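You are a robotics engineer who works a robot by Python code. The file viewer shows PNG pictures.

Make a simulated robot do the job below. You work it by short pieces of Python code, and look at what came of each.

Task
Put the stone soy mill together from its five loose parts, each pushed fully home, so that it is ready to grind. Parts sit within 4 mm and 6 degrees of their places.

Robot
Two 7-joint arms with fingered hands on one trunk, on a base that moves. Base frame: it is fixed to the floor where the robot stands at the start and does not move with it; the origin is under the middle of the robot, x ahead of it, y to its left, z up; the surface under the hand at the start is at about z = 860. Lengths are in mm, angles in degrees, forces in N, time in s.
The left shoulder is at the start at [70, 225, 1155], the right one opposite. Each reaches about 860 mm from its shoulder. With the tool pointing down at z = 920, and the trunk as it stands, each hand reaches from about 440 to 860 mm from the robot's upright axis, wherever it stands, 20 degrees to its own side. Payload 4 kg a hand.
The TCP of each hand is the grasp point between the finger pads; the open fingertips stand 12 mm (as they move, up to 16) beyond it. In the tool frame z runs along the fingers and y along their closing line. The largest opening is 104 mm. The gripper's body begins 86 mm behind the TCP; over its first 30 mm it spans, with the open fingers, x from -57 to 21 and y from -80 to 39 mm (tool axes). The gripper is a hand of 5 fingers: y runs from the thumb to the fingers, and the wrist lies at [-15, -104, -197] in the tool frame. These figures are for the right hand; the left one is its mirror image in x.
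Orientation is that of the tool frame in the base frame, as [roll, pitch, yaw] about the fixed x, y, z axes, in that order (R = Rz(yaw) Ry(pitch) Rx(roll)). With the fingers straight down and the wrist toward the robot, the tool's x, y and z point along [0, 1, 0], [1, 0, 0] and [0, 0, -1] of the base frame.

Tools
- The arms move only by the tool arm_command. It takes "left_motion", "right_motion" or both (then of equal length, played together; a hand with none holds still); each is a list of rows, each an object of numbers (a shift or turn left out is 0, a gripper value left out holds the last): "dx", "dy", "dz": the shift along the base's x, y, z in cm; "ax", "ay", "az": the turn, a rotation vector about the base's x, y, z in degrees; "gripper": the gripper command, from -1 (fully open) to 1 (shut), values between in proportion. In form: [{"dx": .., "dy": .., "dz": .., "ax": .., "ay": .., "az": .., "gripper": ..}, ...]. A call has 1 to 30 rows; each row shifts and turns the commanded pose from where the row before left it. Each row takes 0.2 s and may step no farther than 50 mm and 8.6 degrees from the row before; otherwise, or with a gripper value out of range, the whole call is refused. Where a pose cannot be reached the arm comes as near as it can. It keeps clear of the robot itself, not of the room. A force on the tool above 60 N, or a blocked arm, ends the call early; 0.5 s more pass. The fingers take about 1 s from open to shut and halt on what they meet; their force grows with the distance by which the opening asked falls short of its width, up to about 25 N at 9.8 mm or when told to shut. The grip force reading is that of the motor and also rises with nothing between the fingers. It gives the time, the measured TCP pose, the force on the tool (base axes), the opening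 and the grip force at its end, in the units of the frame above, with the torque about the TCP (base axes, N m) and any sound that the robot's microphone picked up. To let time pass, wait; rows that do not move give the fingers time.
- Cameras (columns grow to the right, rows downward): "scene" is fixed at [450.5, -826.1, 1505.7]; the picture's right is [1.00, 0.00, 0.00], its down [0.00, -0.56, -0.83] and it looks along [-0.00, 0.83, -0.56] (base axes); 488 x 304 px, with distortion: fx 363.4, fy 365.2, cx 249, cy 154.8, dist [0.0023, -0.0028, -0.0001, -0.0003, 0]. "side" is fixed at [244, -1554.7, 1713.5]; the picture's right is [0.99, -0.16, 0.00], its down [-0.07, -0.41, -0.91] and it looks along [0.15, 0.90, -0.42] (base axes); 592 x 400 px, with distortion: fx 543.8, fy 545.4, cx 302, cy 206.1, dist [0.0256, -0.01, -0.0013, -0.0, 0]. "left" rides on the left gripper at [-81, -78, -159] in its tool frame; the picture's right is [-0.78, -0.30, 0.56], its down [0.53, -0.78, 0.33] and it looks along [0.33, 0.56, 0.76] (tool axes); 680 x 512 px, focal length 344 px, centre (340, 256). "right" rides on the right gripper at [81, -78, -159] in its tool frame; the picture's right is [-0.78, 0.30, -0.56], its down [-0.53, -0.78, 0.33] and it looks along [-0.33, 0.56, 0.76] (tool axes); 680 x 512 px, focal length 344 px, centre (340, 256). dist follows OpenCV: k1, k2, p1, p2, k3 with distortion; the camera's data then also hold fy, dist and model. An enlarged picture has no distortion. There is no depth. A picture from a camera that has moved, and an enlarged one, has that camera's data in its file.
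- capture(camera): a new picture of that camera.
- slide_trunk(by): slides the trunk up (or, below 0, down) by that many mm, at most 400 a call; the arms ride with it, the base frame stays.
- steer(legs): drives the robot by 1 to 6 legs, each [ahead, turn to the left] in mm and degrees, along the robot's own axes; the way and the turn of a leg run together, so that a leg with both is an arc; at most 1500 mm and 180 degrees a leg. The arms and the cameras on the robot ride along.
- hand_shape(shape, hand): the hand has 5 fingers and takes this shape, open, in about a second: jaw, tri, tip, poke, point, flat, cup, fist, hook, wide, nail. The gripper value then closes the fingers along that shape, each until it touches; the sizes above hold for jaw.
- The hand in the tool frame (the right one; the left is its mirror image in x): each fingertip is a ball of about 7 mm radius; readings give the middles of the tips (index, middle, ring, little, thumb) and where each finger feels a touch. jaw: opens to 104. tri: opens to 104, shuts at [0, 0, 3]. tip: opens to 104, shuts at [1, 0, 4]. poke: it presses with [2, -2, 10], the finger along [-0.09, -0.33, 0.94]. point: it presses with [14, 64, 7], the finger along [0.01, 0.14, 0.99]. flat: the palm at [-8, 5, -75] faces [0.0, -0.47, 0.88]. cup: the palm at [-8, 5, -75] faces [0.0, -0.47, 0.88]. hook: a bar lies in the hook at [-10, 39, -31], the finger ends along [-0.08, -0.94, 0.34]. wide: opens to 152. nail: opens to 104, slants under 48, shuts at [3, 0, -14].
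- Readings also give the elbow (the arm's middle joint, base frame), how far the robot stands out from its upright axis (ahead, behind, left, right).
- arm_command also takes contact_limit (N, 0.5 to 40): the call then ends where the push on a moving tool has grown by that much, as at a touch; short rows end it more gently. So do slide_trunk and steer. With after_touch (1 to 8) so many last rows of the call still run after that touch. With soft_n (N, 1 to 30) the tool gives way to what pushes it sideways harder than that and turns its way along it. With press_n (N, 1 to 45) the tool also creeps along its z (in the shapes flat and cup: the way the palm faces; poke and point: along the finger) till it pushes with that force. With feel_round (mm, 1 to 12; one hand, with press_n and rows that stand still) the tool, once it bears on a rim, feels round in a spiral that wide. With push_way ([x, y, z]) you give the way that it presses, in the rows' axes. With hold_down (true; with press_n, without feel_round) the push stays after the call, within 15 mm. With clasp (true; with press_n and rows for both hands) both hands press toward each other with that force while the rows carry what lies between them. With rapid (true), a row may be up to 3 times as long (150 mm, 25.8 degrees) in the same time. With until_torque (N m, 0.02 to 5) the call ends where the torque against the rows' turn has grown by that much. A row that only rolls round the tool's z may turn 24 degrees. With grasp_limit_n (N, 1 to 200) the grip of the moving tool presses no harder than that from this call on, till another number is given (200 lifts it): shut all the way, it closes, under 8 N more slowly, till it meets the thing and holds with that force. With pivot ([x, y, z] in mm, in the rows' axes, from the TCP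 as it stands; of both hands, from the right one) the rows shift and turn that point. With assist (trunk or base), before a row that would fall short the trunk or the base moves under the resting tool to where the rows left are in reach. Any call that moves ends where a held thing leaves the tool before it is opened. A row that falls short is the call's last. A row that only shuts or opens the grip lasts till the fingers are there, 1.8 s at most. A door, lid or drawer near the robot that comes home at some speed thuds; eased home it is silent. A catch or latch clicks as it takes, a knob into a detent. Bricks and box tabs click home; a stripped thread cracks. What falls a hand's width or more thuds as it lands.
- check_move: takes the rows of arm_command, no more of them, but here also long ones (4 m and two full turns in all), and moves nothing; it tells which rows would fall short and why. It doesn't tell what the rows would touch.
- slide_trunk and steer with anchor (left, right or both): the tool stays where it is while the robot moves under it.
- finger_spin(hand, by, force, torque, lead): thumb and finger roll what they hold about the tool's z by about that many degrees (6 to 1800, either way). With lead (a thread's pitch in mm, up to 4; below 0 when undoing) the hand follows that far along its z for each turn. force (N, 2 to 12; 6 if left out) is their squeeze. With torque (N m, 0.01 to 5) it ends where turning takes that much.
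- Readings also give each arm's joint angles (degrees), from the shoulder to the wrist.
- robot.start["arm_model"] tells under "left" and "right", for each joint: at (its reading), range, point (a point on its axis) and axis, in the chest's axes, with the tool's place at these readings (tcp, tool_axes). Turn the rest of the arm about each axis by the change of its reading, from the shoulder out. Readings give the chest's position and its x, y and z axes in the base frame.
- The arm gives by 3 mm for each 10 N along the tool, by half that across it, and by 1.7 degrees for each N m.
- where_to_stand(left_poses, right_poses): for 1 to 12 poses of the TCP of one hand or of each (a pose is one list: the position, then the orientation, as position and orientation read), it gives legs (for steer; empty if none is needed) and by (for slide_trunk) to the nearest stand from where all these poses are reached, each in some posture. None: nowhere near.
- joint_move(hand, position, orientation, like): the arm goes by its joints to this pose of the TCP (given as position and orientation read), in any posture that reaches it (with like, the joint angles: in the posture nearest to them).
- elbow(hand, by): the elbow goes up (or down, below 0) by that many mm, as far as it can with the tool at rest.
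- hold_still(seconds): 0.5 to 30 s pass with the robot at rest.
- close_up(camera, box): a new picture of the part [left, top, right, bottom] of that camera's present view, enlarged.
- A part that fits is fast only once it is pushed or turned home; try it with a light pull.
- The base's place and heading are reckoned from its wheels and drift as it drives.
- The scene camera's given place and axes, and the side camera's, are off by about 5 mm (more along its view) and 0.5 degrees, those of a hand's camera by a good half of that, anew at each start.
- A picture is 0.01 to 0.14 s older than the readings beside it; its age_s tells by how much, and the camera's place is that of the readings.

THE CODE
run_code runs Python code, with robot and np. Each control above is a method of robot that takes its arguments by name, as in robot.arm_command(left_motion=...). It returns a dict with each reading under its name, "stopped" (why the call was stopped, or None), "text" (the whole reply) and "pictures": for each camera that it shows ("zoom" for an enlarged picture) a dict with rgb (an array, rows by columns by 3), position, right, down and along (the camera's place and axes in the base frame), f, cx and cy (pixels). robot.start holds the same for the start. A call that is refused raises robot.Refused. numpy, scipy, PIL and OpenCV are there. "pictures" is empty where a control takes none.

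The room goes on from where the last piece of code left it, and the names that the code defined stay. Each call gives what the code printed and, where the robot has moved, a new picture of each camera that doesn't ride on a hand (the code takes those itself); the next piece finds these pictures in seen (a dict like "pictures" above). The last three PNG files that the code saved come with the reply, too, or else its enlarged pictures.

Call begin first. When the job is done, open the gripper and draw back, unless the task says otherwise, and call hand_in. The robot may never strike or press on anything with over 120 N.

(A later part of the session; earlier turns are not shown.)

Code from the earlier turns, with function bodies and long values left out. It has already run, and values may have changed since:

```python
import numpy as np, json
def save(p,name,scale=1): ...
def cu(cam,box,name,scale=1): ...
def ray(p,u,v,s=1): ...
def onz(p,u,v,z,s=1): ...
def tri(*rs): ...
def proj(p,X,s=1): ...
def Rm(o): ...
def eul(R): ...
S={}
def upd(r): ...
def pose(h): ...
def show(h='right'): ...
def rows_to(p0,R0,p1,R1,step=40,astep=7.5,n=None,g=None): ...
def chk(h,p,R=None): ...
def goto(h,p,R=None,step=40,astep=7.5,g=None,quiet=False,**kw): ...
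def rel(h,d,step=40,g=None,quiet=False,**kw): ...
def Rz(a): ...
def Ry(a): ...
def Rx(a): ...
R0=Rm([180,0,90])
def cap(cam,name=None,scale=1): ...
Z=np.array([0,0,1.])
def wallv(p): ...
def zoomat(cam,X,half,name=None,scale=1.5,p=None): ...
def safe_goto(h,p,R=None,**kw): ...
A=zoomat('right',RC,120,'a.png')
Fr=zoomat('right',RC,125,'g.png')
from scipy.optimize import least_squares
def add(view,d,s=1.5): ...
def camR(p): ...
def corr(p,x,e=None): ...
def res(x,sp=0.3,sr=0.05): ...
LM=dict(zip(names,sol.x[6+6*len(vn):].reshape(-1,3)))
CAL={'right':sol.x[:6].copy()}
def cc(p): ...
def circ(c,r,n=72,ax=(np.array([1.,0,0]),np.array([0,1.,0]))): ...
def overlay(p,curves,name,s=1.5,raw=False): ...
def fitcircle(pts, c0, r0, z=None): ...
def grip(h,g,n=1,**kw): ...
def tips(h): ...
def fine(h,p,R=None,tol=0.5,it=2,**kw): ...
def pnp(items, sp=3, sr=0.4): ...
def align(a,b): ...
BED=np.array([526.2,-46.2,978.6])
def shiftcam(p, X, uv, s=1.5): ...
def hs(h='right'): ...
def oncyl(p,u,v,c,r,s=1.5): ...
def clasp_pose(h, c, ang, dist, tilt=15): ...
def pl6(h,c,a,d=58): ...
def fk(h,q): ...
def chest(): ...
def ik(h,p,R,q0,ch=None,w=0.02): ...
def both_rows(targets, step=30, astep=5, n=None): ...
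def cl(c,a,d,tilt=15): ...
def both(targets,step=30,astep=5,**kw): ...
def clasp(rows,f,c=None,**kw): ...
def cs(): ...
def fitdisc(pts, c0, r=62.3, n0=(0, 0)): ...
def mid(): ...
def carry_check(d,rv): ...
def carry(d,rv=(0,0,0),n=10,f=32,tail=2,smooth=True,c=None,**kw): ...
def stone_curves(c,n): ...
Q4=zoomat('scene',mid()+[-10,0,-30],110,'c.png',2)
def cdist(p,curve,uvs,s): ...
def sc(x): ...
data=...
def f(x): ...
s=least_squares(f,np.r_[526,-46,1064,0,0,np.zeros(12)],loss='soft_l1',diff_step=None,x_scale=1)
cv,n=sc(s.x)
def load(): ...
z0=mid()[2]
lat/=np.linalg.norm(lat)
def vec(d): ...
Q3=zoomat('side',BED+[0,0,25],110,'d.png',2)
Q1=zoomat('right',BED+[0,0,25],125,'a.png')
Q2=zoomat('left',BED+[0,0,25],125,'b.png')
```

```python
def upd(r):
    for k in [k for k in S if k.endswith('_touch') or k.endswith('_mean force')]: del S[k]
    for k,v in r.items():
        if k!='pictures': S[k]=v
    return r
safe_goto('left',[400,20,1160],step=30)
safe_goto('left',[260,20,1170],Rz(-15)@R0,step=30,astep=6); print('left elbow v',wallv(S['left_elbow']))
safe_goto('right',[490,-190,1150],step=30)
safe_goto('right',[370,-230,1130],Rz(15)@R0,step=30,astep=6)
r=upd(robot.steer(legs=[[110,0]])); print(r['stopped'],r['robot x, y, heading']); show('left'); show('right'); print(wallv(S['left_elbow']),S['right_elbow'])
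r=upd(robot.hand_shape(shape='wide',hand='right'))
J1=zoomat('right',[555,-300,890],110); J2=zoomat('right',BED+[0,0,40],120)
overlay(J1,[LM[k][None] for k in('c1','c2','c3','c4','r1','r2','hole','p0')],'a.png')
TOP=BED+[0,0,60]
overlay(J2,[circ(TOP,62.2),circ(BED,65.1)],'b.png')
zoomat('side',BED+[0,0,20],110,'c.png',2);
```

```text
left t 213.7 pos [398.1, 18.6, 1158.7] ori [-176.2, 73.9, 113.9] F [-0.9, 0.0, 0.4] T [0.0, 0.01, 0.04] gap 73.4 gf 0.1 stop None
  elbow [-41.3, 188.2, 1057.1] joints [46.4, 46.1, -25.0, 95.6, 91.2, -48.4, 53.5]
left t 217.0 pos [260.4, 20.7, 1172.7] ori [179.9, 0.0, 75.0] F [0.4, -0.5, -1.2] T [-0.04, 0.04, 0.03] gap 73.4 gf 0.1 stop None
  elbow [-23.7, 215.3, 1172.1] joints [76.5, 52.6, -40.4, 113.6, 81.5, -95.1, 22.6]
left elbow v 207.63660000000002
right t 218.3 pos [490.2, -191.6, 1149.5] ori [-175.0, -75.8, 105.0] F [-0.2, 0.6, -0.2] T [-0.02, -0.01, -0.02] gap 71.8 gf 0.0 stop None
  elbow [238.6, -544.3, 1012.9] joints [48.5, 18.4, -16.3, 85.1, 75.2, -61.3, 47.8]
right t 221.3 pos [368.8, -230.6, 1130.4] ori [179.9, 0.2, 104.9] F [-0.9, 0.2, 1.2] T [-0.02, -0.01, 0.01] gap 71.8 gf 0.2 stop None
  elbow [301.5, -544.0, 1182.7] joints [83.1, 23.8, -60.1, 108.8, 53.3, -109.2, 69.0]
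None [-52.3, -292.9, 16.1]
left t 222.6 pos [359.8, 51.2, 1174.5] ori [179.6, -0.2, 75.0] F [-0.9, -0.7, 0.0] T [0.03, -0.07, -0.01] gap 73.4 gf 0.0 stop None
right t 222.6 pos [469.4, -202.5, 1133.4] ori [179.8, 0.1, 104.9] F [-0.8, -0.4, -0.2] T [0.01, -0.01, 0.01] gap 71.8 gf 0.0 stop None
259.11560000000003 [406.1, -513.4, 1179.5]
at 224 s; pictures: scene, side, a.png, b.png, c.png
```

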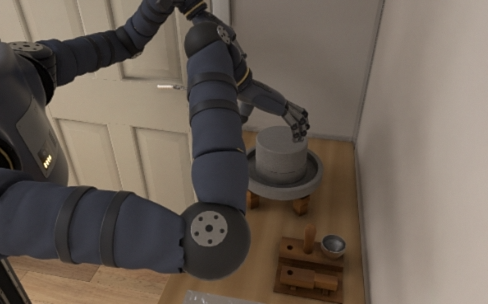

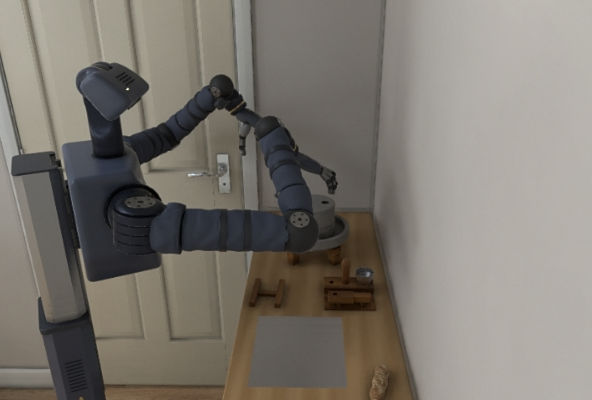

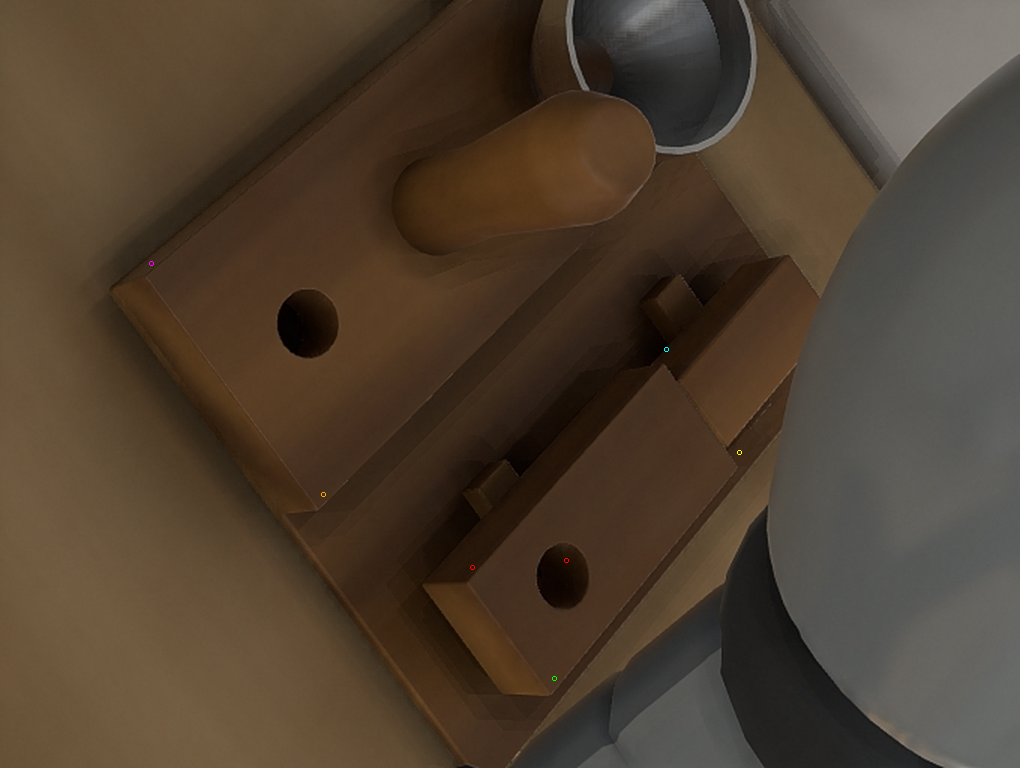

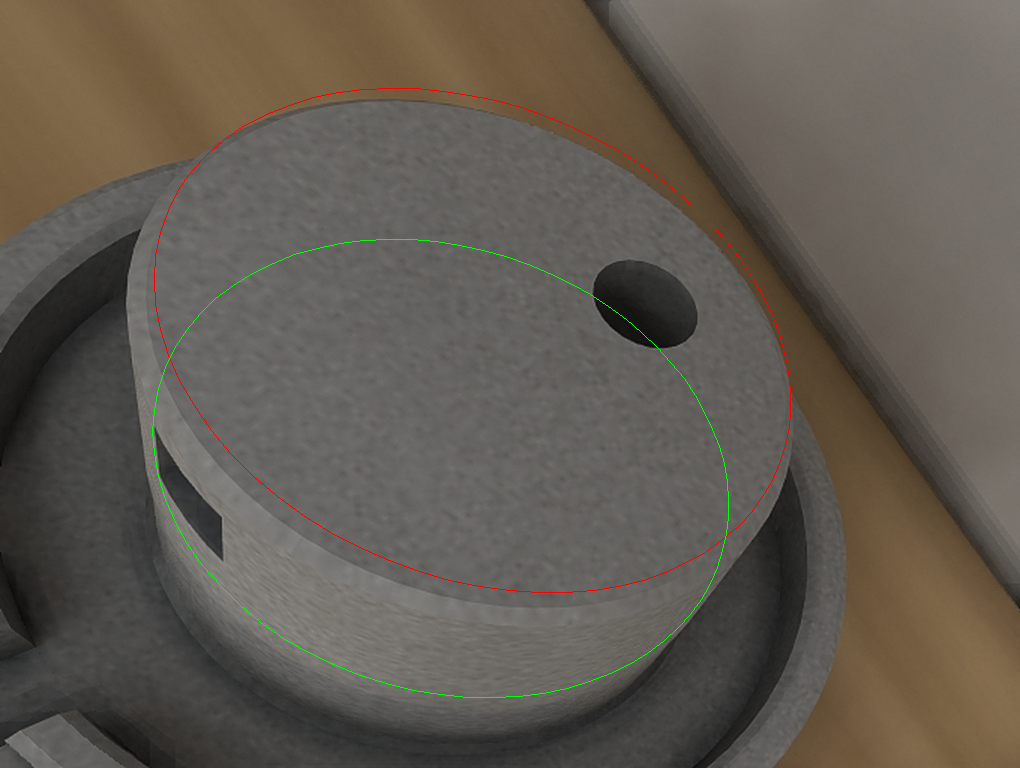

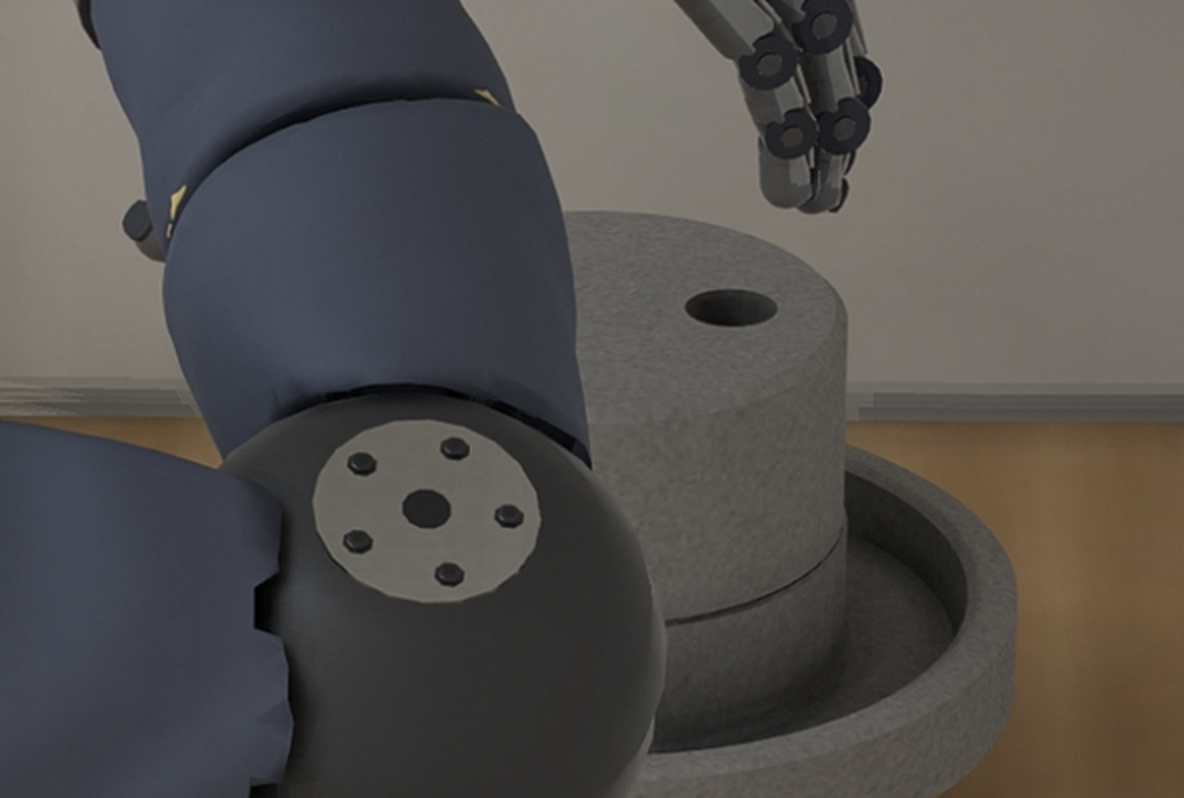

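```python
cl1=dict(r1=(149,274),r2=(316,511),c1=(468,583),c2=(551,695),c3=(665,364),c4=(737,467),hole=(563,576),t1=(787,255))
for k,uv in cl1.items(): print(k,onz(cc(J1),*uv,LM[k][2],1.5)-LM[k])
x,e=fitcircle([(J2,[(147,290),(400,101),(791,420),(560,607),(260,497),(650,184)])],[526,-46,1038],62,z=1038.6); print(x,e,x[:2]-BED[:2])
print('feed',onz(cc(J2),645,304,1038.6,1.5))
```

```text
r1 [-1.86 -1.02  0.  ]
r2 [-3.43 -0.63 -0.  ]
c1 [-3.02 -0.98  0.  ]
c2 [-2.96 -1.17  0.  ]
c3 [-2.77 -1.51  0.  ]
c4 [-3.08 -1.24  0.  ]
hole [-2.96 -1.18  0.  ]
t1 [-3.27 -0.94  0.  ]
[523.54 -48.41  62.08] [ 0.58 -0.16  0.28 -0.03 -0.48 -0.19] [-2.66 -2.21]
feed [ 556.57  -54.73 1038.6 ]
at 224 s; pictures: none, as the robot has not moved
```

```python
SH=np.array([-2.9,-1.7,0]); WSH=SH.copy()
for k in LM: LM[k]=LM[k]+SH
BED=BED+SH; TOP=BED+[0,0,60]
def cc(p):
    c=p.get('cam','right')
    if c not in CAL: return p
    q=corr(p,CAL[c])
    if c in('side','scene'): q['position']=q['position']+WSH
    return q
safe_goto('left',[290,70,1130],Rz(-15)@R0,step=25); print('left elbow v',wallv(S['left_elbow']))
Rs=Rz(15)@R0; off=np.array([-5,3.5,0.]); tg=TOP-Rs@off
safe_goto('right',tg+[0,0,40],Rs,step=25)
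goto('right',tg+[0,0,2],Rs,step=10); fine('right',tg+[0,0,2],Rs,tol=1.2,it=1)
r=goto('right',tg+[0,0,-17],Rs,step=4,contact_limit=4); print(S.get('right_touch'))
r=grip('right',1,grasp_limit_n=16); r=upd(robot.hold_still(seconds=0.6)); hs()
zoomat('scene',BED+[0,0,50],130,'c.png',2);
```

```text
left t 224.8 pos [288.1, 68.5, 1130.3] ori [179.8, 0.0, 75.1] F [0.0, -0.6, 0.7] T [0.01, -0.01, 0.0] gap 73.4 gf 0.0 stop None
  elbow [-24.9, 269.2, 1173.0] joints [64.4, 71.1, -35.1, 128.8, 88.0, -84.6, 22.8]
left elbow v 260.4606
right t 226.8 pos [520.6, -45.5, 1079.5] ori [-179.9, 0.2, 104.9] F [-0.1, 0.2, -0.3] T [0.02, 0.02, 0.02] gap 151.8 gf 0.1 stop None
  elbow [392.9, -384.7, 1200.3] joints [87.6, 1.5, -74.2, 74.3, 48.2, -91.8, 67.6]
right t 228.1 pos [517.5, -41.2, 1039.9] ori [-179.9, -0.3, 104.8] F [0.1, 0.1, 0.5] T [-0.01, -0.02, 0.01] gap 151.8 gf 0.1 stop None
right t 228.7 pos [519.2, -46.7, 1040.8] ori [179.7, 0.1, 105.4] F [-0.6, 1.0, -0.2] T [0.02, 0.04, -0.03] gap 151.8 gf 0.0 stop None
right t 230.2 pos [519.7, -42.9, 1021.1] ori [179.7, 0.1, 104.8] F [-0.1, -0.9, -0.4] T [0.04, -0.02, -0.02] gap 151.8 gf 0.1 stop None
None
t 232.0 pos [518.5, -43.8, 1021.6] [179.8, 0.0, 104.9] F [1.5, 0.0, 0.5] mean [0.96, -0.2, 0.06] T [0.02, 0.07, -0.02] gap 134.6 gf 16.2
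  tips [[5.4, 73.6, -8.3], [-11.2, 75.2, -6.2], [-28.1, 71.7, -7.0], [-43.2, 67.3, -27.5], [1.0, -67.5, -4.1]] 
  touch [[5.8, 69.2, -16.3], [-10.5, 68.7, -5.9], [-25.9, 65.8, -12.1], None, [-1.4, -58.7, -16.8]]
at 232 s; pictures: scene, side, c.png
```

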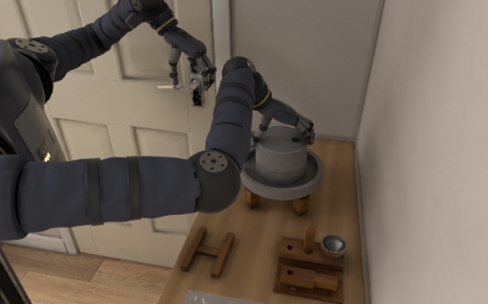

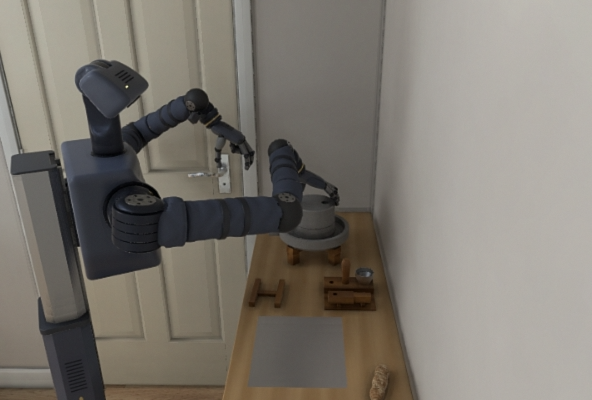

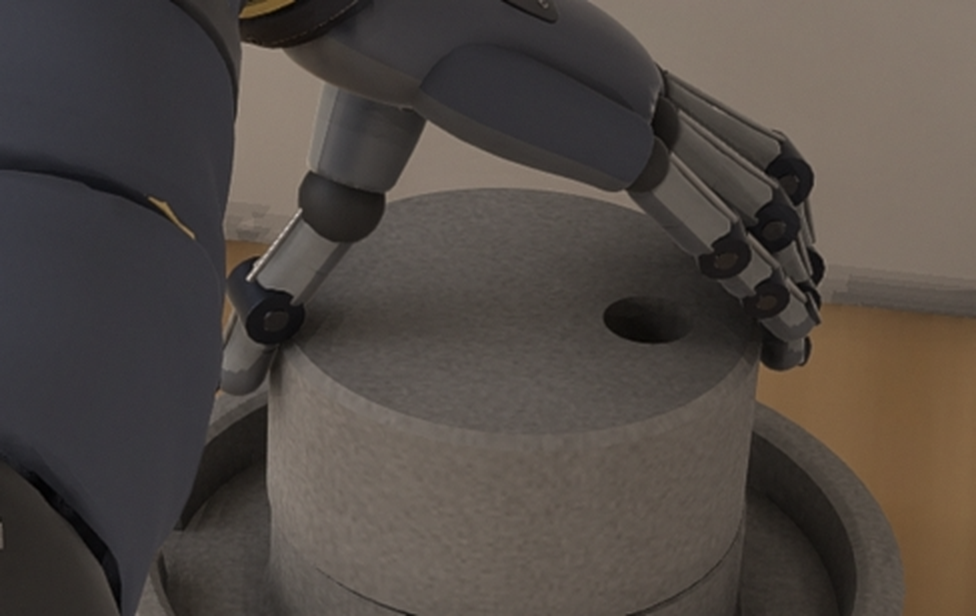

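```python
def turn(a,n):
    p,_=pose('right'); pv=np.array([TOP[0],TOP[1],p[2]])-p
    r=upd(robot.arm_command(right_motion=[{'az':a/n}]*n+[{},{}],pivot=[float(v) for v in pv],until_torque=1.6)); hs(); return r
r=turn(15,6)
if not r['stopped'] and np.linalg.norm(S['right_contact_force'])<15:
    r=turn(30,8)
    if not r['stopped'] and np.linalg.norm(S['right_contact_force'])<15:
        r=turn(33,9)
print(S['right_joint angles'],S['right_elbow'])
zoomat('scene',BED+[0,0,50],130,'c.png',2);
zoomat('left',BED+[0,0,40],130,'b.png');
```

```text
t 233.7 pos [518.5, -43.0, 1023.0] [179.9, 0.2, 119.0] F [1.4, 1.1, 1.1] mean [0.72, 0.93, 1.2] T [-0.03, 0.02, -0.49] gap 132.4 gf 16.0
  tips [[6.8, 73.8, -7.9], [-10.9, 73.6, -5.8], [-28.3, 70.2, -5.7], [-42.9, 66.4, -26.8], [0.5, -67.3, -4.6]] 
  touch [[5.7, 67.8, -15.4], [-11.3, 69.2, -5.6], [-26.0, 66.8, -11.1], None, [-1.4, -58.4, -16.1]]
t 235.9 pos [517.4, -46.8, 1022.9] [180.0, 0.1, 149.0] F [2.6, 2.0, 1.7] mean [3.56, 2.11, 1.38] T [-0.05, 0.05, -0.47] gap 132.3 gf 16.7
  tips [[6.5, 73.9, -7.7], [-10.9, 73.6, -5.8], [-28.3, 70.2, -5.7], [-42.9, 66.4, -26.8], [-0.8, -67.5, -3.8]] 
  touch [[6.1, 68.2, -15.0], [-11.3, 68.8, -6.3], [-26.7, 66.2, -11.7], None, [-2.4, -59.1, -14.7]]
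t 238.2 pos [517.7, -49.7, 1021.8] [179.7, 0.1, -178.2] F [5.1, 1.2, 3.5] mean [4.17, 0.99, 2.97] T [-0.04, 0.03, -0.49] gap 131.5 gf 16.1
  tips [[5.1, 73.6, -8.0], [-11.5, 73.7, -5.1], [-28.5, 69.8, -5.7], [-42.9, 66.4, -26.8], [-0.8, -67.5, -3.8]] 
  touch [[5.1, 67.8, -14.9], [-11.6, 69.4, -5.5], [-27.2, 66.4, -11.6], None, [-1.9, -59.6, -15.7]]
[78.6, 8.5, -67.4, 63.3, 86.1, -69.1, -26.6] [395.6, -425.0, 1155.9]
at 238 s; pictures: scene, side, c.png, b.png
```

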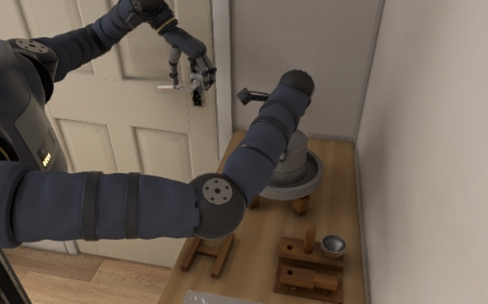

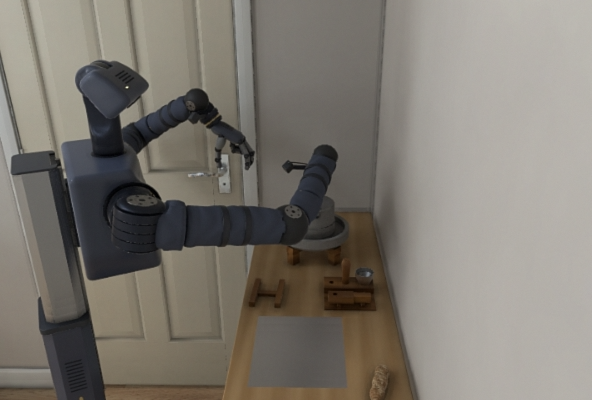

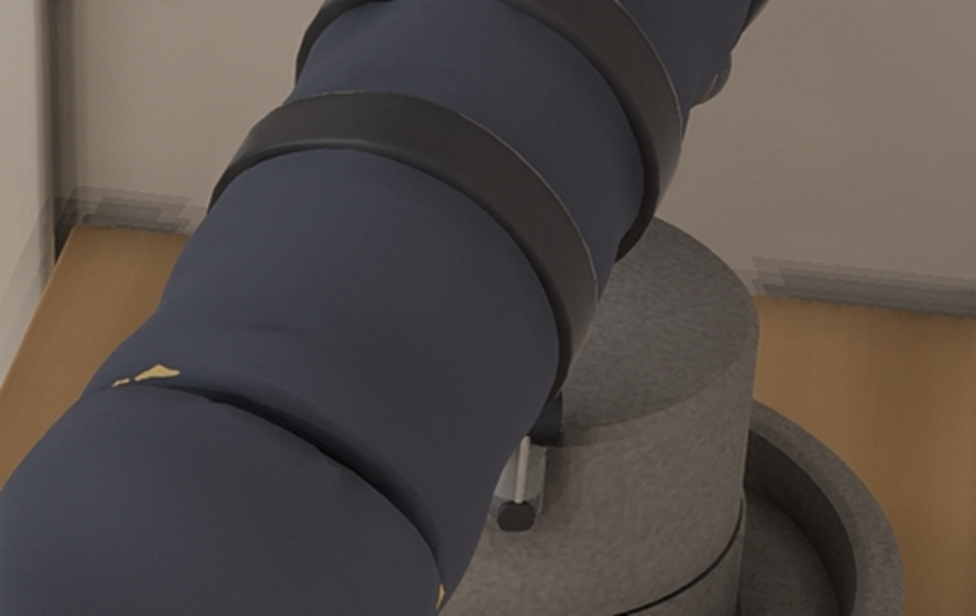

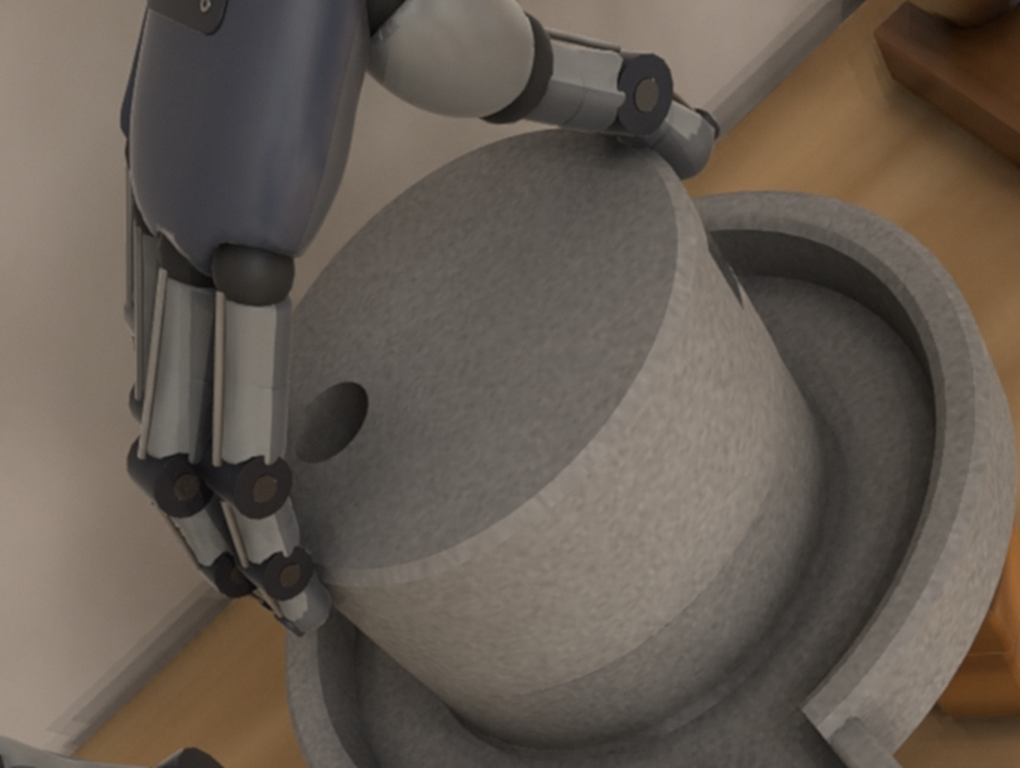

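```python
r=upd(robot.arm_command(right_motion=[{'az':-1.0}]))
grip('right',-1,n=2); hs()
rel('right',[0,0,55],step=12)
safe_goto('right',[480,-230,1090],Rz(70)@R0,step=30)
r=upd(robot.hand_shape(shape='jaw',hand='right')); grip('right',0,n=1)
safe_goto('right',[480,-260,1030],Rz(75)@R0,step=30)
MO=TOP+65*np.array([np.cos(np.radians(247)),np.sin(np.radians(247)),0])-[0,0,23]
M1=zoomat('right',(MO+TOP)/2,100,'a.png')
M1z=zoomat('right',MO,35,'b.png')
safe_goto('right',[470,-230,1090],Rz(30)@R0,step=30)
M2=zoomat('right',(MO+TOP)/2,100,'c.png')
```

```text
t 241.1 pos [516.3, -49.6, 1023.0] [179.7, 0.0, -178.8] F [-0.1, -0.2, -0.4] mean [1.23, 0.07, 0.23] T [0.0, 0.04, 0.0] gap 151.9 gf 0.1
  tips [[6.1, 81.9, -14.5], [-11.2, 82.8, -12.8], [-27.4, 83.7, -17.0], [-45.2, 76.7, -38.0], [0.4, -83.8, -15.3]] 
  touch None
right t 242.5 pos [514.8, -50.4, 1075.9] ori [-179.8, 0.2, -178.0] F [0.0, 0.2, 0.7] T [-0.04, 0.01, -0.02] gap 151.9 gf 0.0 stop None
right t 245.0 pos [480.1, -230.4, 1092.6] ori [179.7, -0.2, 160.1] F [-0.6, -0.2, -0.6] T [0.01, 0.0, -0.03] gap 151.9 gf 0.0 stop None
  elbow [379.6, -611.9, 1167.5] joints [78.7, 41.0, -60.6, 105.9, 82.3, -76.3, 7.8]
right t 248.8 pos [480.6, -259.4, 1027.2] ori [-180.0, 0.2, 165.1] F [-0.3, 0.3, -0.1] T [0.01, -0.01, 0.0] gap 51.7 gf 0.1 stop None
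  elbow [362.5, -644.1, 1141.1] joints [71.5, 46.7, -62.7, 107.9, 82.9, -69.6, -1.9]
right t 250.7 pos [468.9, -228.3, 1092.0] ori [-179.8, 0.0, 119.6] F [-0.4, 0.3, 0.3] T [-0.02, 0.01, 0.03] gap 51.7 gf 0.0 stop None
  elbow [390.9, -586.2, 1179.0] joints [82.8, 36.2, -65.5, 115.8, 60.4, -92.9, 58.6]
at 251 s; pictures: scene, side, a.png, b.png, c.png
```

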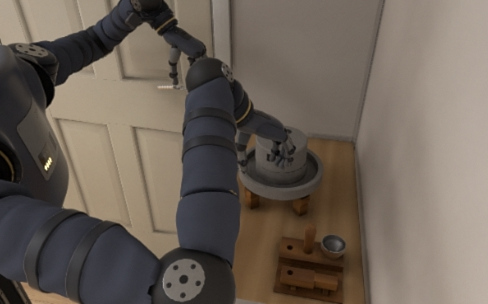

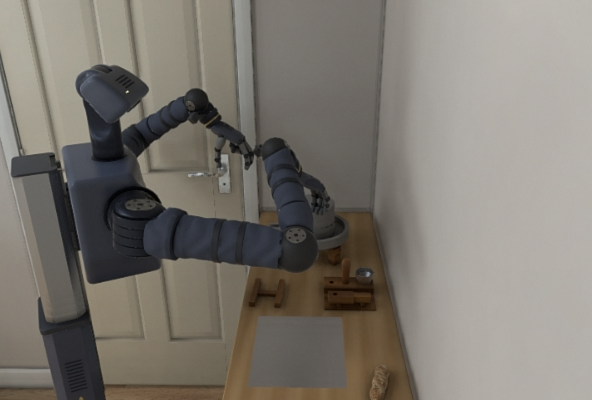

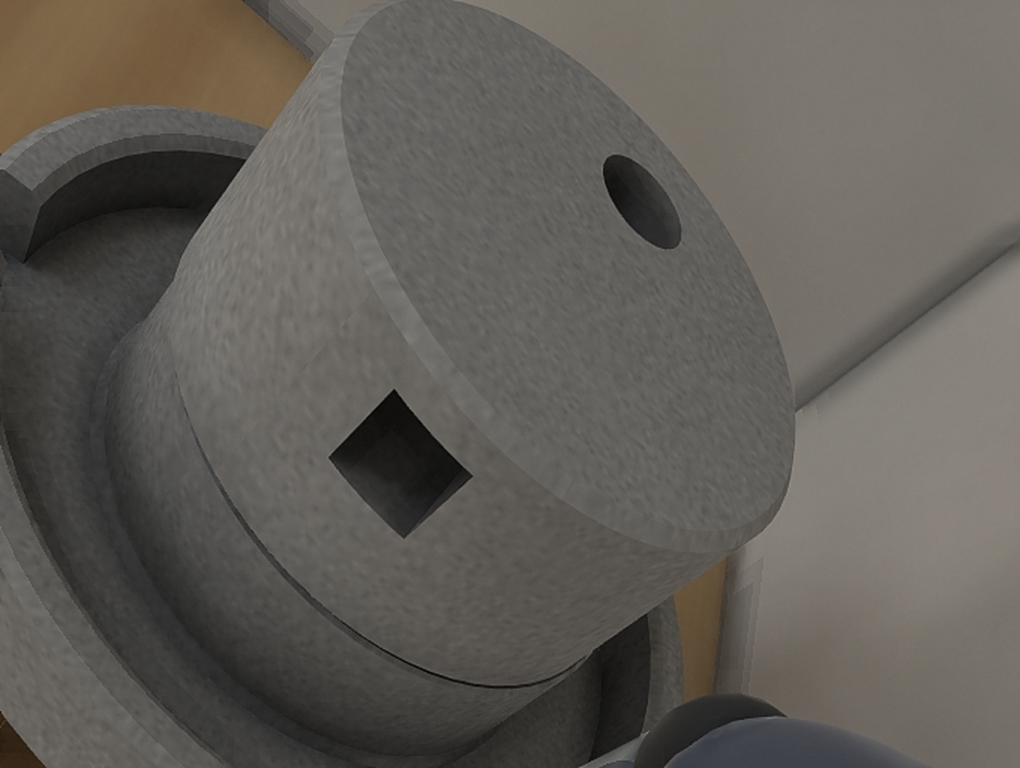

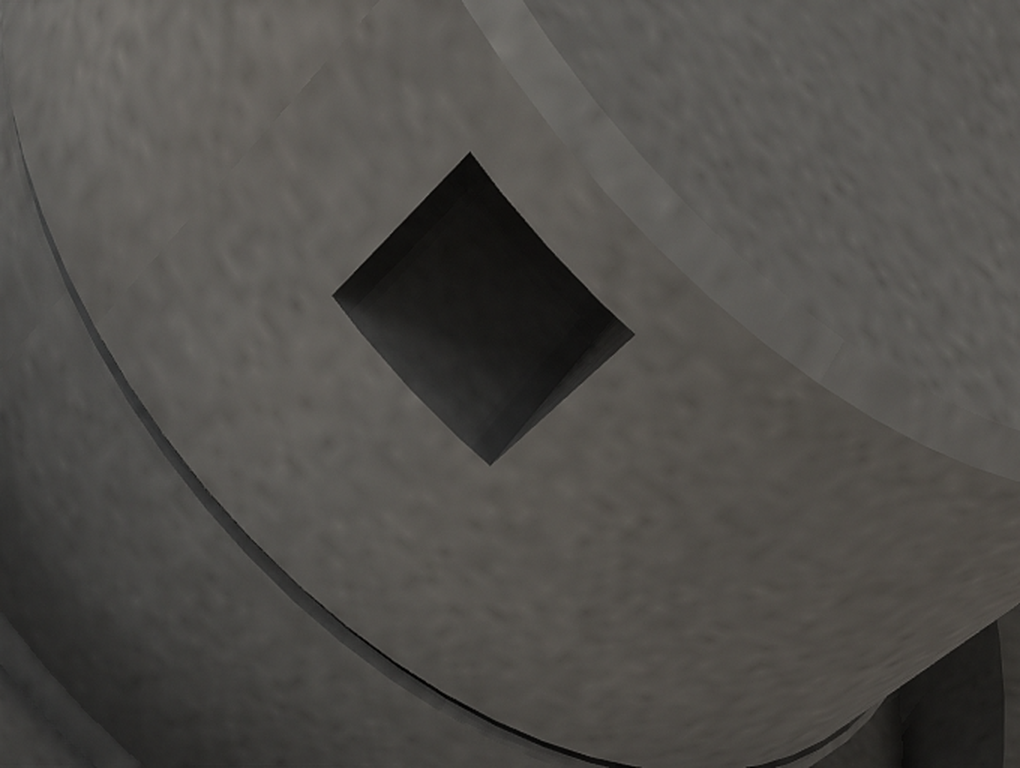

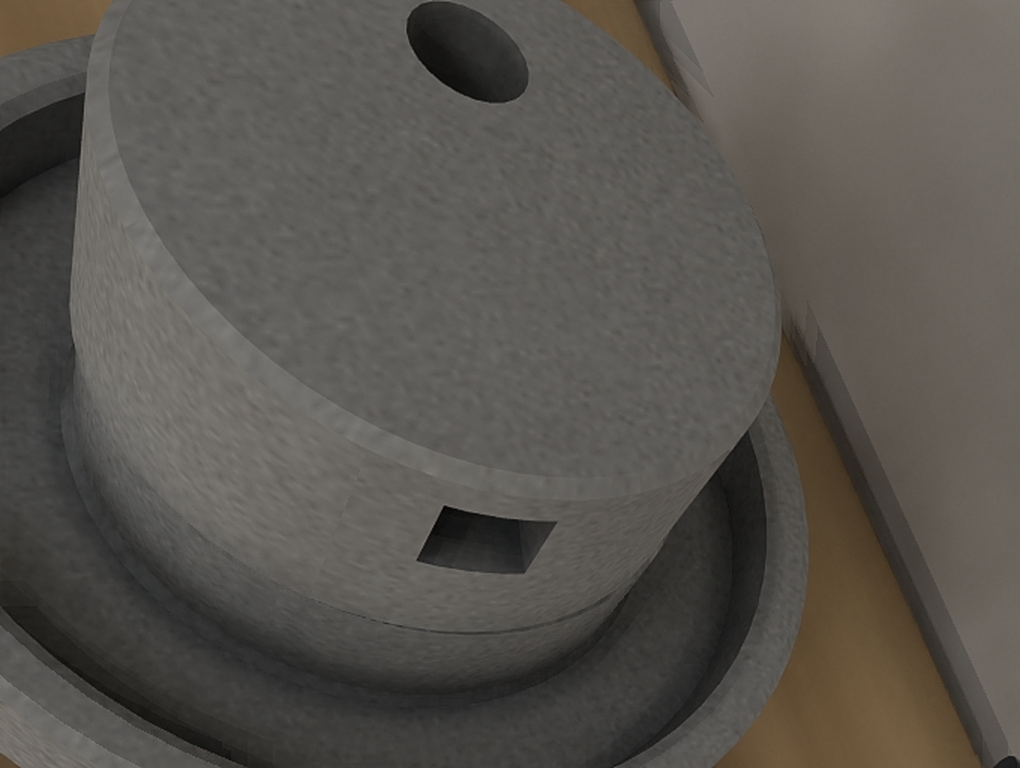

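```python
mc={}
for k,a,b in [('TL',(470,152),(443,506)),('TR',(635,335),(557,522)),('BR',(490,465),(525,573)),('BL',(332,295),(416,561))]:
    mc[k]=tri(ray(cc(M1z),*a,1.5),ray(cc(M2),*b,1.5)); print(k,mc[k],oncyl(cc(M1z),*a,TOP,65),oncyl(cc(M2),*b,TOP,65))
print('feed',tri(ray(cc(M1),642,202,1.5),ray(cc(M2),467,52,1.5)))
print('top',fitcircle([(M1,[(341,90),(385,250),(470,385),(600,500),(700,531),(795,420),(700,185),(560,55)]),(M2,[(108,80),(180,262),(330,405),(500,468),(600,477),(776,320),(700,125)])],[523,-48,1038],62))
def below(p,X,uv,s=1.5):
    o,d=ray(p,*uv,s); t=((X[:2]-o[:2])@d[:2])/(d[:2]@d[:2]); return o+t*d-X
print('tenon h',below(cc(Fr),LM['t1']-SH,(632,219)),below(cc(J1),LM['t1'],(755,260)))
print('body h',below(cc(Fr),LM['c1']-SH,(541,609)),below(cc(J1),LM['c1'],(423,586)),below(cc(A),LM['c1']-SH,(391,607)),below(cc(A),LM['c2']-SH,(468,713)))
CD=(LM['c3']+LM['c4']-LM['c1']-LM['c2'])/2; print(CD,np.linalg.norm(CD),np.degrees(np.arctan2(CD[1],CD[0])))
print('tenon len',(LM['t1']+LM['t2']-LM['c3']-LM['c4'])/2,'w',np.linalg.norm(LM['t1']-LM['t2']),np.linalg.norm(LM['c1']-LM['c2']))
CE=(LM['c1']+LM['c2'])/2; CDn=CD/np.linalg.norm(CD)
print(chk('right',CE+CDn*35+[0,0,-6],Rz(-100.3)@R0)['every row is in reach'] if 0 else '')
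safe_goto('right',[500,-340,1050],Rz(-30)@R0,step=30)
chk('right',CE+CDn*40+[0,0,90],Rz(-100.3)@R0)
M3=zoomat('scene',MO,70,'a.png',2); M4=zoomat('side',MO,70,'b.png',2)
```

```text
TL (array([ 485.1,  -99.3, 1027.5]), [0.1, 0.1]) (array([ 484.71, -100.2 , 1028.2 ]), np.float64(-126.4212277853505)) (array([ 484.29,  -99.89, 1028.79]), np.float64(-126.88019377550502))
TR (array([ 504. , -108.7, 1027.5]), [0.1, 0.1]) (array([ 503.43, -109.79, 1028.38]), np.float64(-107.80017166728551)) (array([ 502.59, -109.51, 1029.53]), np.float64(-108.58019526158932))
BR (array([ 504.1, -108.6, 1006.4]), [0.1, 0.1]) (array([ 503.32, -109.75, 1007.44]), np.float64(-107.90032515690635)) (array([ 502.7 , -109.55, 1009.11]), np.float64(-108.4795644770985))
BL (array([ 485.1,  -99.3, 1006.5]), [0.1, 0.1]) (array([ 484.64, -100.16, 1007.18]), np.float64(-126.49232166872751)) (array([ 484.37,  -99.95, 1008.09]), np.float64(-126.79063853772129))
feed (array([ 538.1,  -15.4, 1038.3]), [0.0, 0.0])
top (array([ 523.45,  -46.7 ,   61.83, 1038.08]), array([ 0.48, -0.85,  0.17,  0.73, -0.4 , -0.42,  1.47, -1.35,  0.38, -0.4 ,  0.8 , -0.38, -0.09,  0.06, -0.2 ]))
tenon h [  0.54   0.41 -17.1 ] [  0.59   0.73 -13.72]
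body h [  0.61   0.21 -17.02] [  0.11   0.08 -20.78] [  0.05  -0.43 -19.65] [ -0.    -0.   -19.44]
[ 66.26 -11.94  -0.07] 67.33008900906638 -10.215193387020548
tenon len [45.09 -8.38 -0.41] w 19.27643821853046 29.754362751651964

right t 252.8 pos [501.5, -342.7, 1050.4] ori [-180.0, -0.5, 60.1] F [-0.1, -1.1, -0.1] T [0.0, 0.02, -0.04] gap 51.7 gf 0.0 stop None
  elbow [381.9, -612.1, 1220.6] joints [92.4, 42.0, -86.1, 115.5, 59.8, -110.6, 112.2]
every row is in reach
right fingertips at the last pose, as now bent (base frame): [[553.0, -372.0, 976.0], [536.0, -369.0, 976.0], [519.0, -367.0, 980.0], [504.0, -366.0, 993.0], [559.0, -304.0, 977.0]]
at 253 s; pictures: scene, side, a.png, b.png
```

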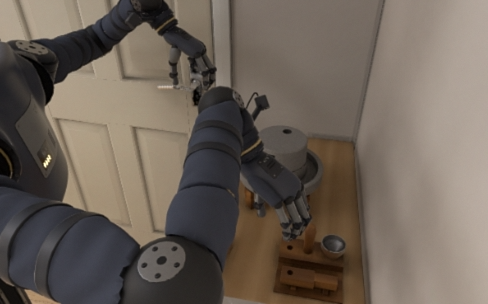

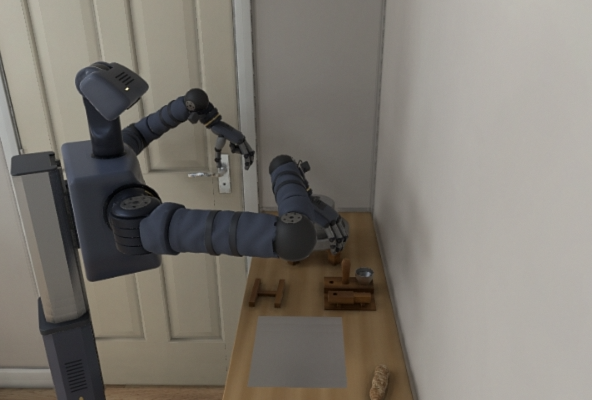

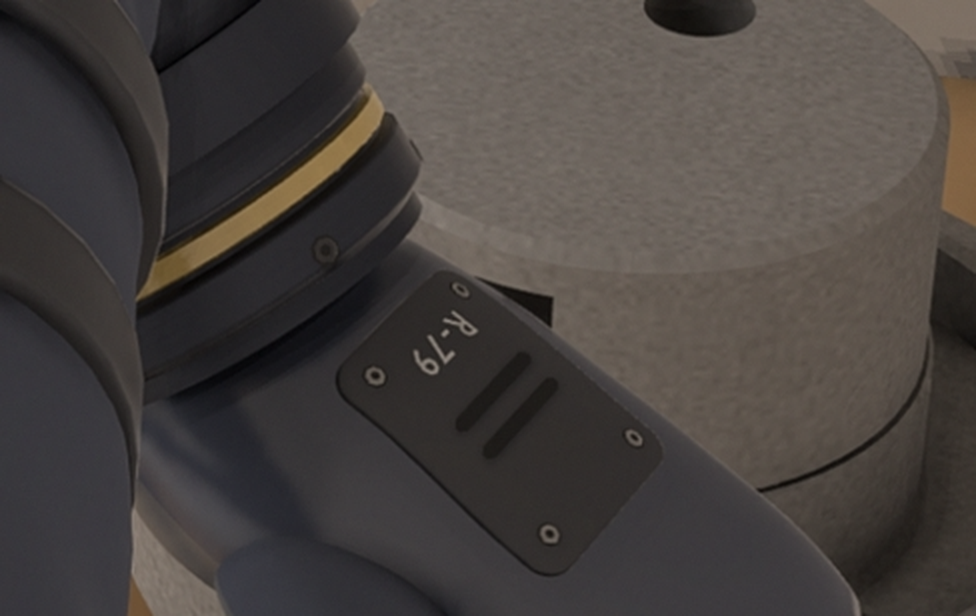

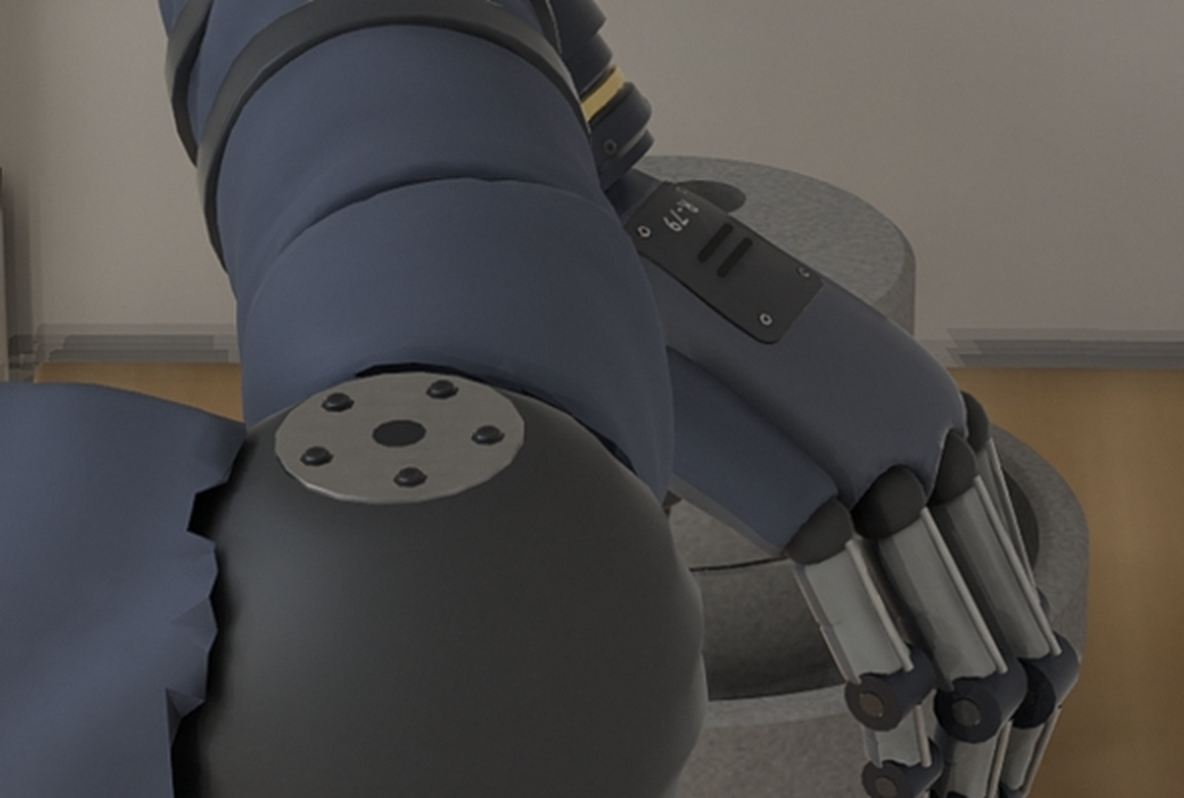

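```python
MO=np.array([494.55,-104.0,1017.0]); MA=63.7; FEED=np.array([538.1,-15.4,1038.3])
r=upd(robot.hand_shape(shape='tri',hand='right')); grip('right',0.02,n=1)
Rc=Rz(-100.2)@R0
GP=CE+CDn*31; GP[2]=885.5
safe_goto('right',[GP[0]-10,GP[1],1020],Rz(-70)@R0,step=30)
safe_goto('right',[GP[0],GP[1],985],Rc,step=30)
chk('right',GP,Rc)
N1=zoomat('right',CE+CDn*55,90)
def crank_curves(o,R):
    # o: top middle of the outer end; R: columns along, left, up
    def P(l): return np.array([o+R@np.array(v,float) for v in l])
    return [P([(0,-15,0),(67.3,-15,0),(67.3,15,0),(0,15,0),(0,-15,0),(0,-15,-20),(0,15,-20),(0,15,0)]),P([(67.3,-9.8,-.2),(113.2,-9.8,-.2),(113.2,9.8,-.2),(67.3,9.8,-.2),(113.2,9.8,-.2),(113.2,9.8,-19.8),(113.2,-9.8,-19.8),(113.2,-9.8,-.2)]),P([(0,15,-20),(67.3,15,-20),(67.3,15,0)]),circ(o+R@np.array([17.7,0,0]),6.6,ax=(R[:,0],R[:,1]))]
overlay(N1,crank_curves(CE,Rz(-10.2)),'a.png')
zoomat('side',GP+[0,0,50],130,'b.png',2);
```

```text
right t 257.3 pos [533.9, -336.2, 1019.8] ori [179.8, 0.0, 20.0] F [-0.5, -0.5, -0.1] T [-0.01, 0.01, -0.01] gap 50.5 gf 0.2 stop None
  elbow [394.3, -534.8, 1274.4] joints [103.6, 27.5, -107.6, 91.6, 81.6, -110.0, 145.6]
right t 258.8 pos [545.5, -337.8, 983.6] ori [-179.9, -0.1, -10.4] F [0.0, -0.1, 0.1] T [0.01, -0.01, -0.03] gap 50.5 gf 0.1 stop None
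  elbow [397.9, -491.4, 1272.9] joints [103.9, 19.4, -118.8, 73.7, 100.4, -107.0, 164.3]
every row is in reach
right fingertips at the last pose, as now bent (base frame): [[548.0, -372.0, 881.0], [530.0, -369.0, 881.0], [522.0, -327.0, 940.0], [511.0, -324.0, 947.0], [551.0, -306.0, 882.0]]
at 259 s; pictures: scene, side, a.png, b.png
```

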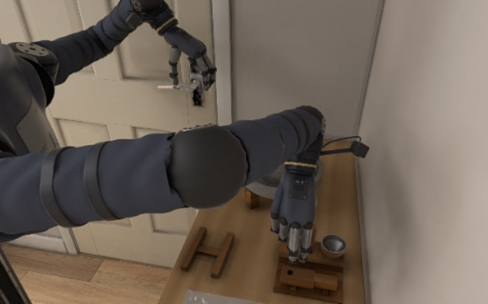

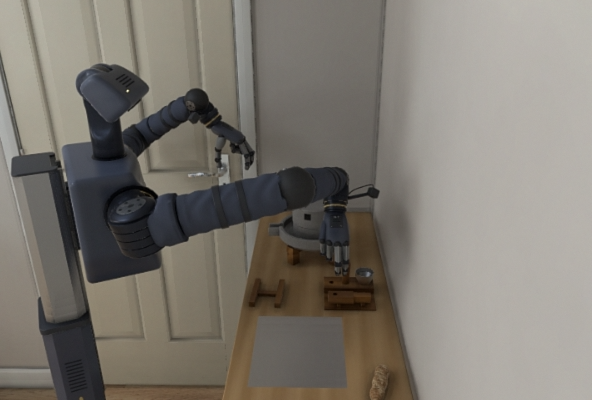

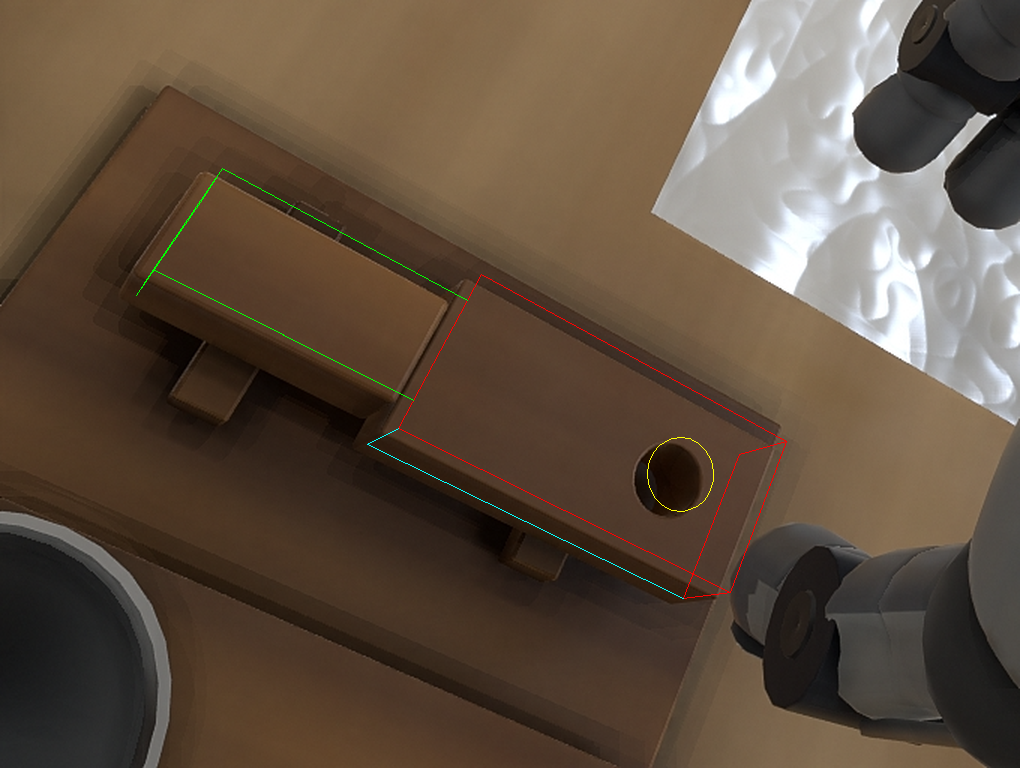

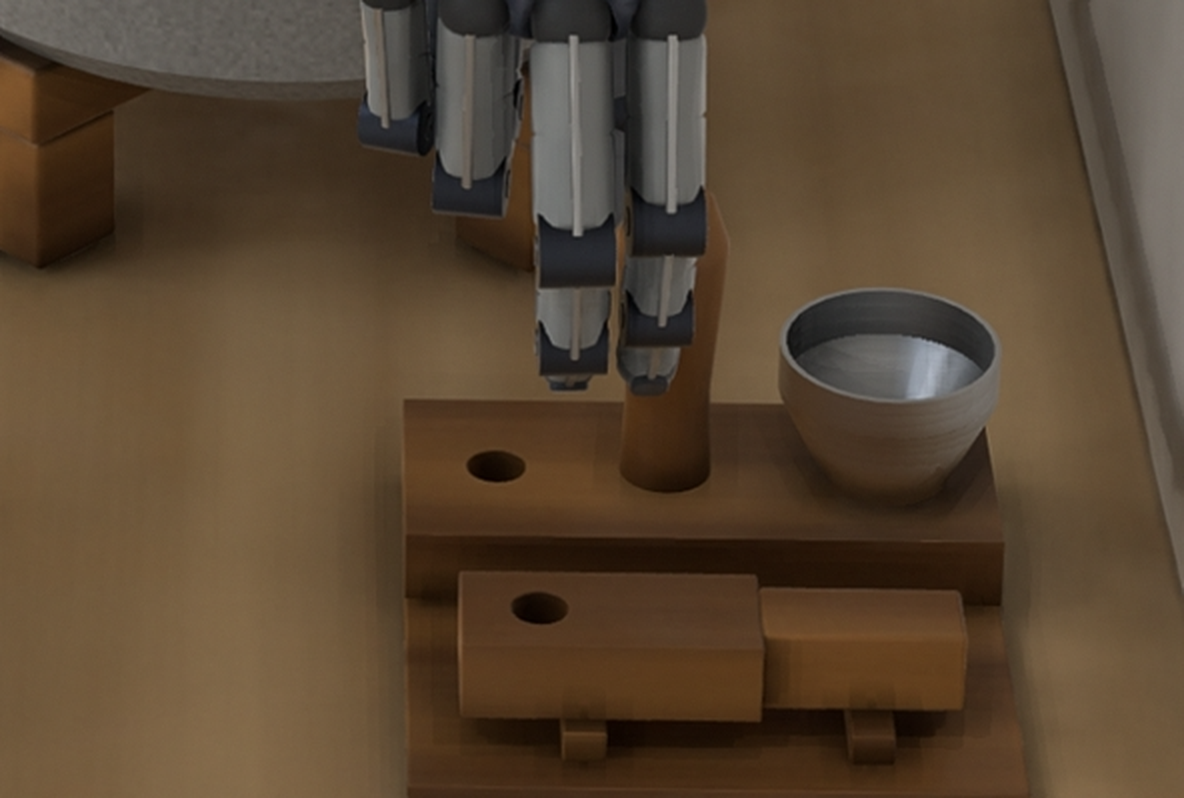

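```python
M4=zoomat('side',MO,70); 
def mort_curves():
    a=np.array([np.cos(np.radians(MA)),np.sin(np.radians(MA)),0]); l=np.cross(Z,a)
    return [np.array([MO+l*i*10.5+Z*j*10.5 for i,j in[(1,1),(1,-1),(-1,-1),(-1,1),(1,1)]]),circ([523.4,-46.9,1038.2],62)]
overlay(M4,mort_curves(),'c.png',2)
GP2=GP+np.array([1.5,0.3,0])
r=goto('right',GP2+[0,0,25],Rc,step=10,contact_limit=3)
if not r['stopped']:
    r=goto('right',GP2,Rc,step=5,contact_limit=3)
print(S['right_joint angles'],tips('right'))
N2=zoomat('right',CE+CDn*55,90); overlay(N2,crank_curves(CE,Rz(-10.2)),'a.png')
zoomat('side',GP+[0,0,20],100,'b.png',2);
```

```text
right t 262.1 pos [547.5, -338.3, 910.4] ori [-179.9, -0.1, -10.1] F [0.0, -0.5, 0.0] T [-0.03, -0.01, 0.01] gap 50.5 gf 0.0 stop None
right t 263.5 pos [546.2, -337.2, 887.0] ori [-179.9, 0.0, -10.2] F [-0.4, -0.4, -0.2] T [0.02, 0.02, 0.0] gap 50.5 gf 0.1 stop None
[94.3, 16.7, -122.0, 69.0, 96.4, -98.8, 165.3] [[ 548.51 -370.12  883.14]
 [ 531.13 -368.42  882.84]
 [ 522.96 -326.31  942.11]
 [ 512.72 -322.24  948.82]
 [ 551.94 -304.19  883.66]]
at 264 s; pictures: scene, side, c.png, a.png, b.png
```

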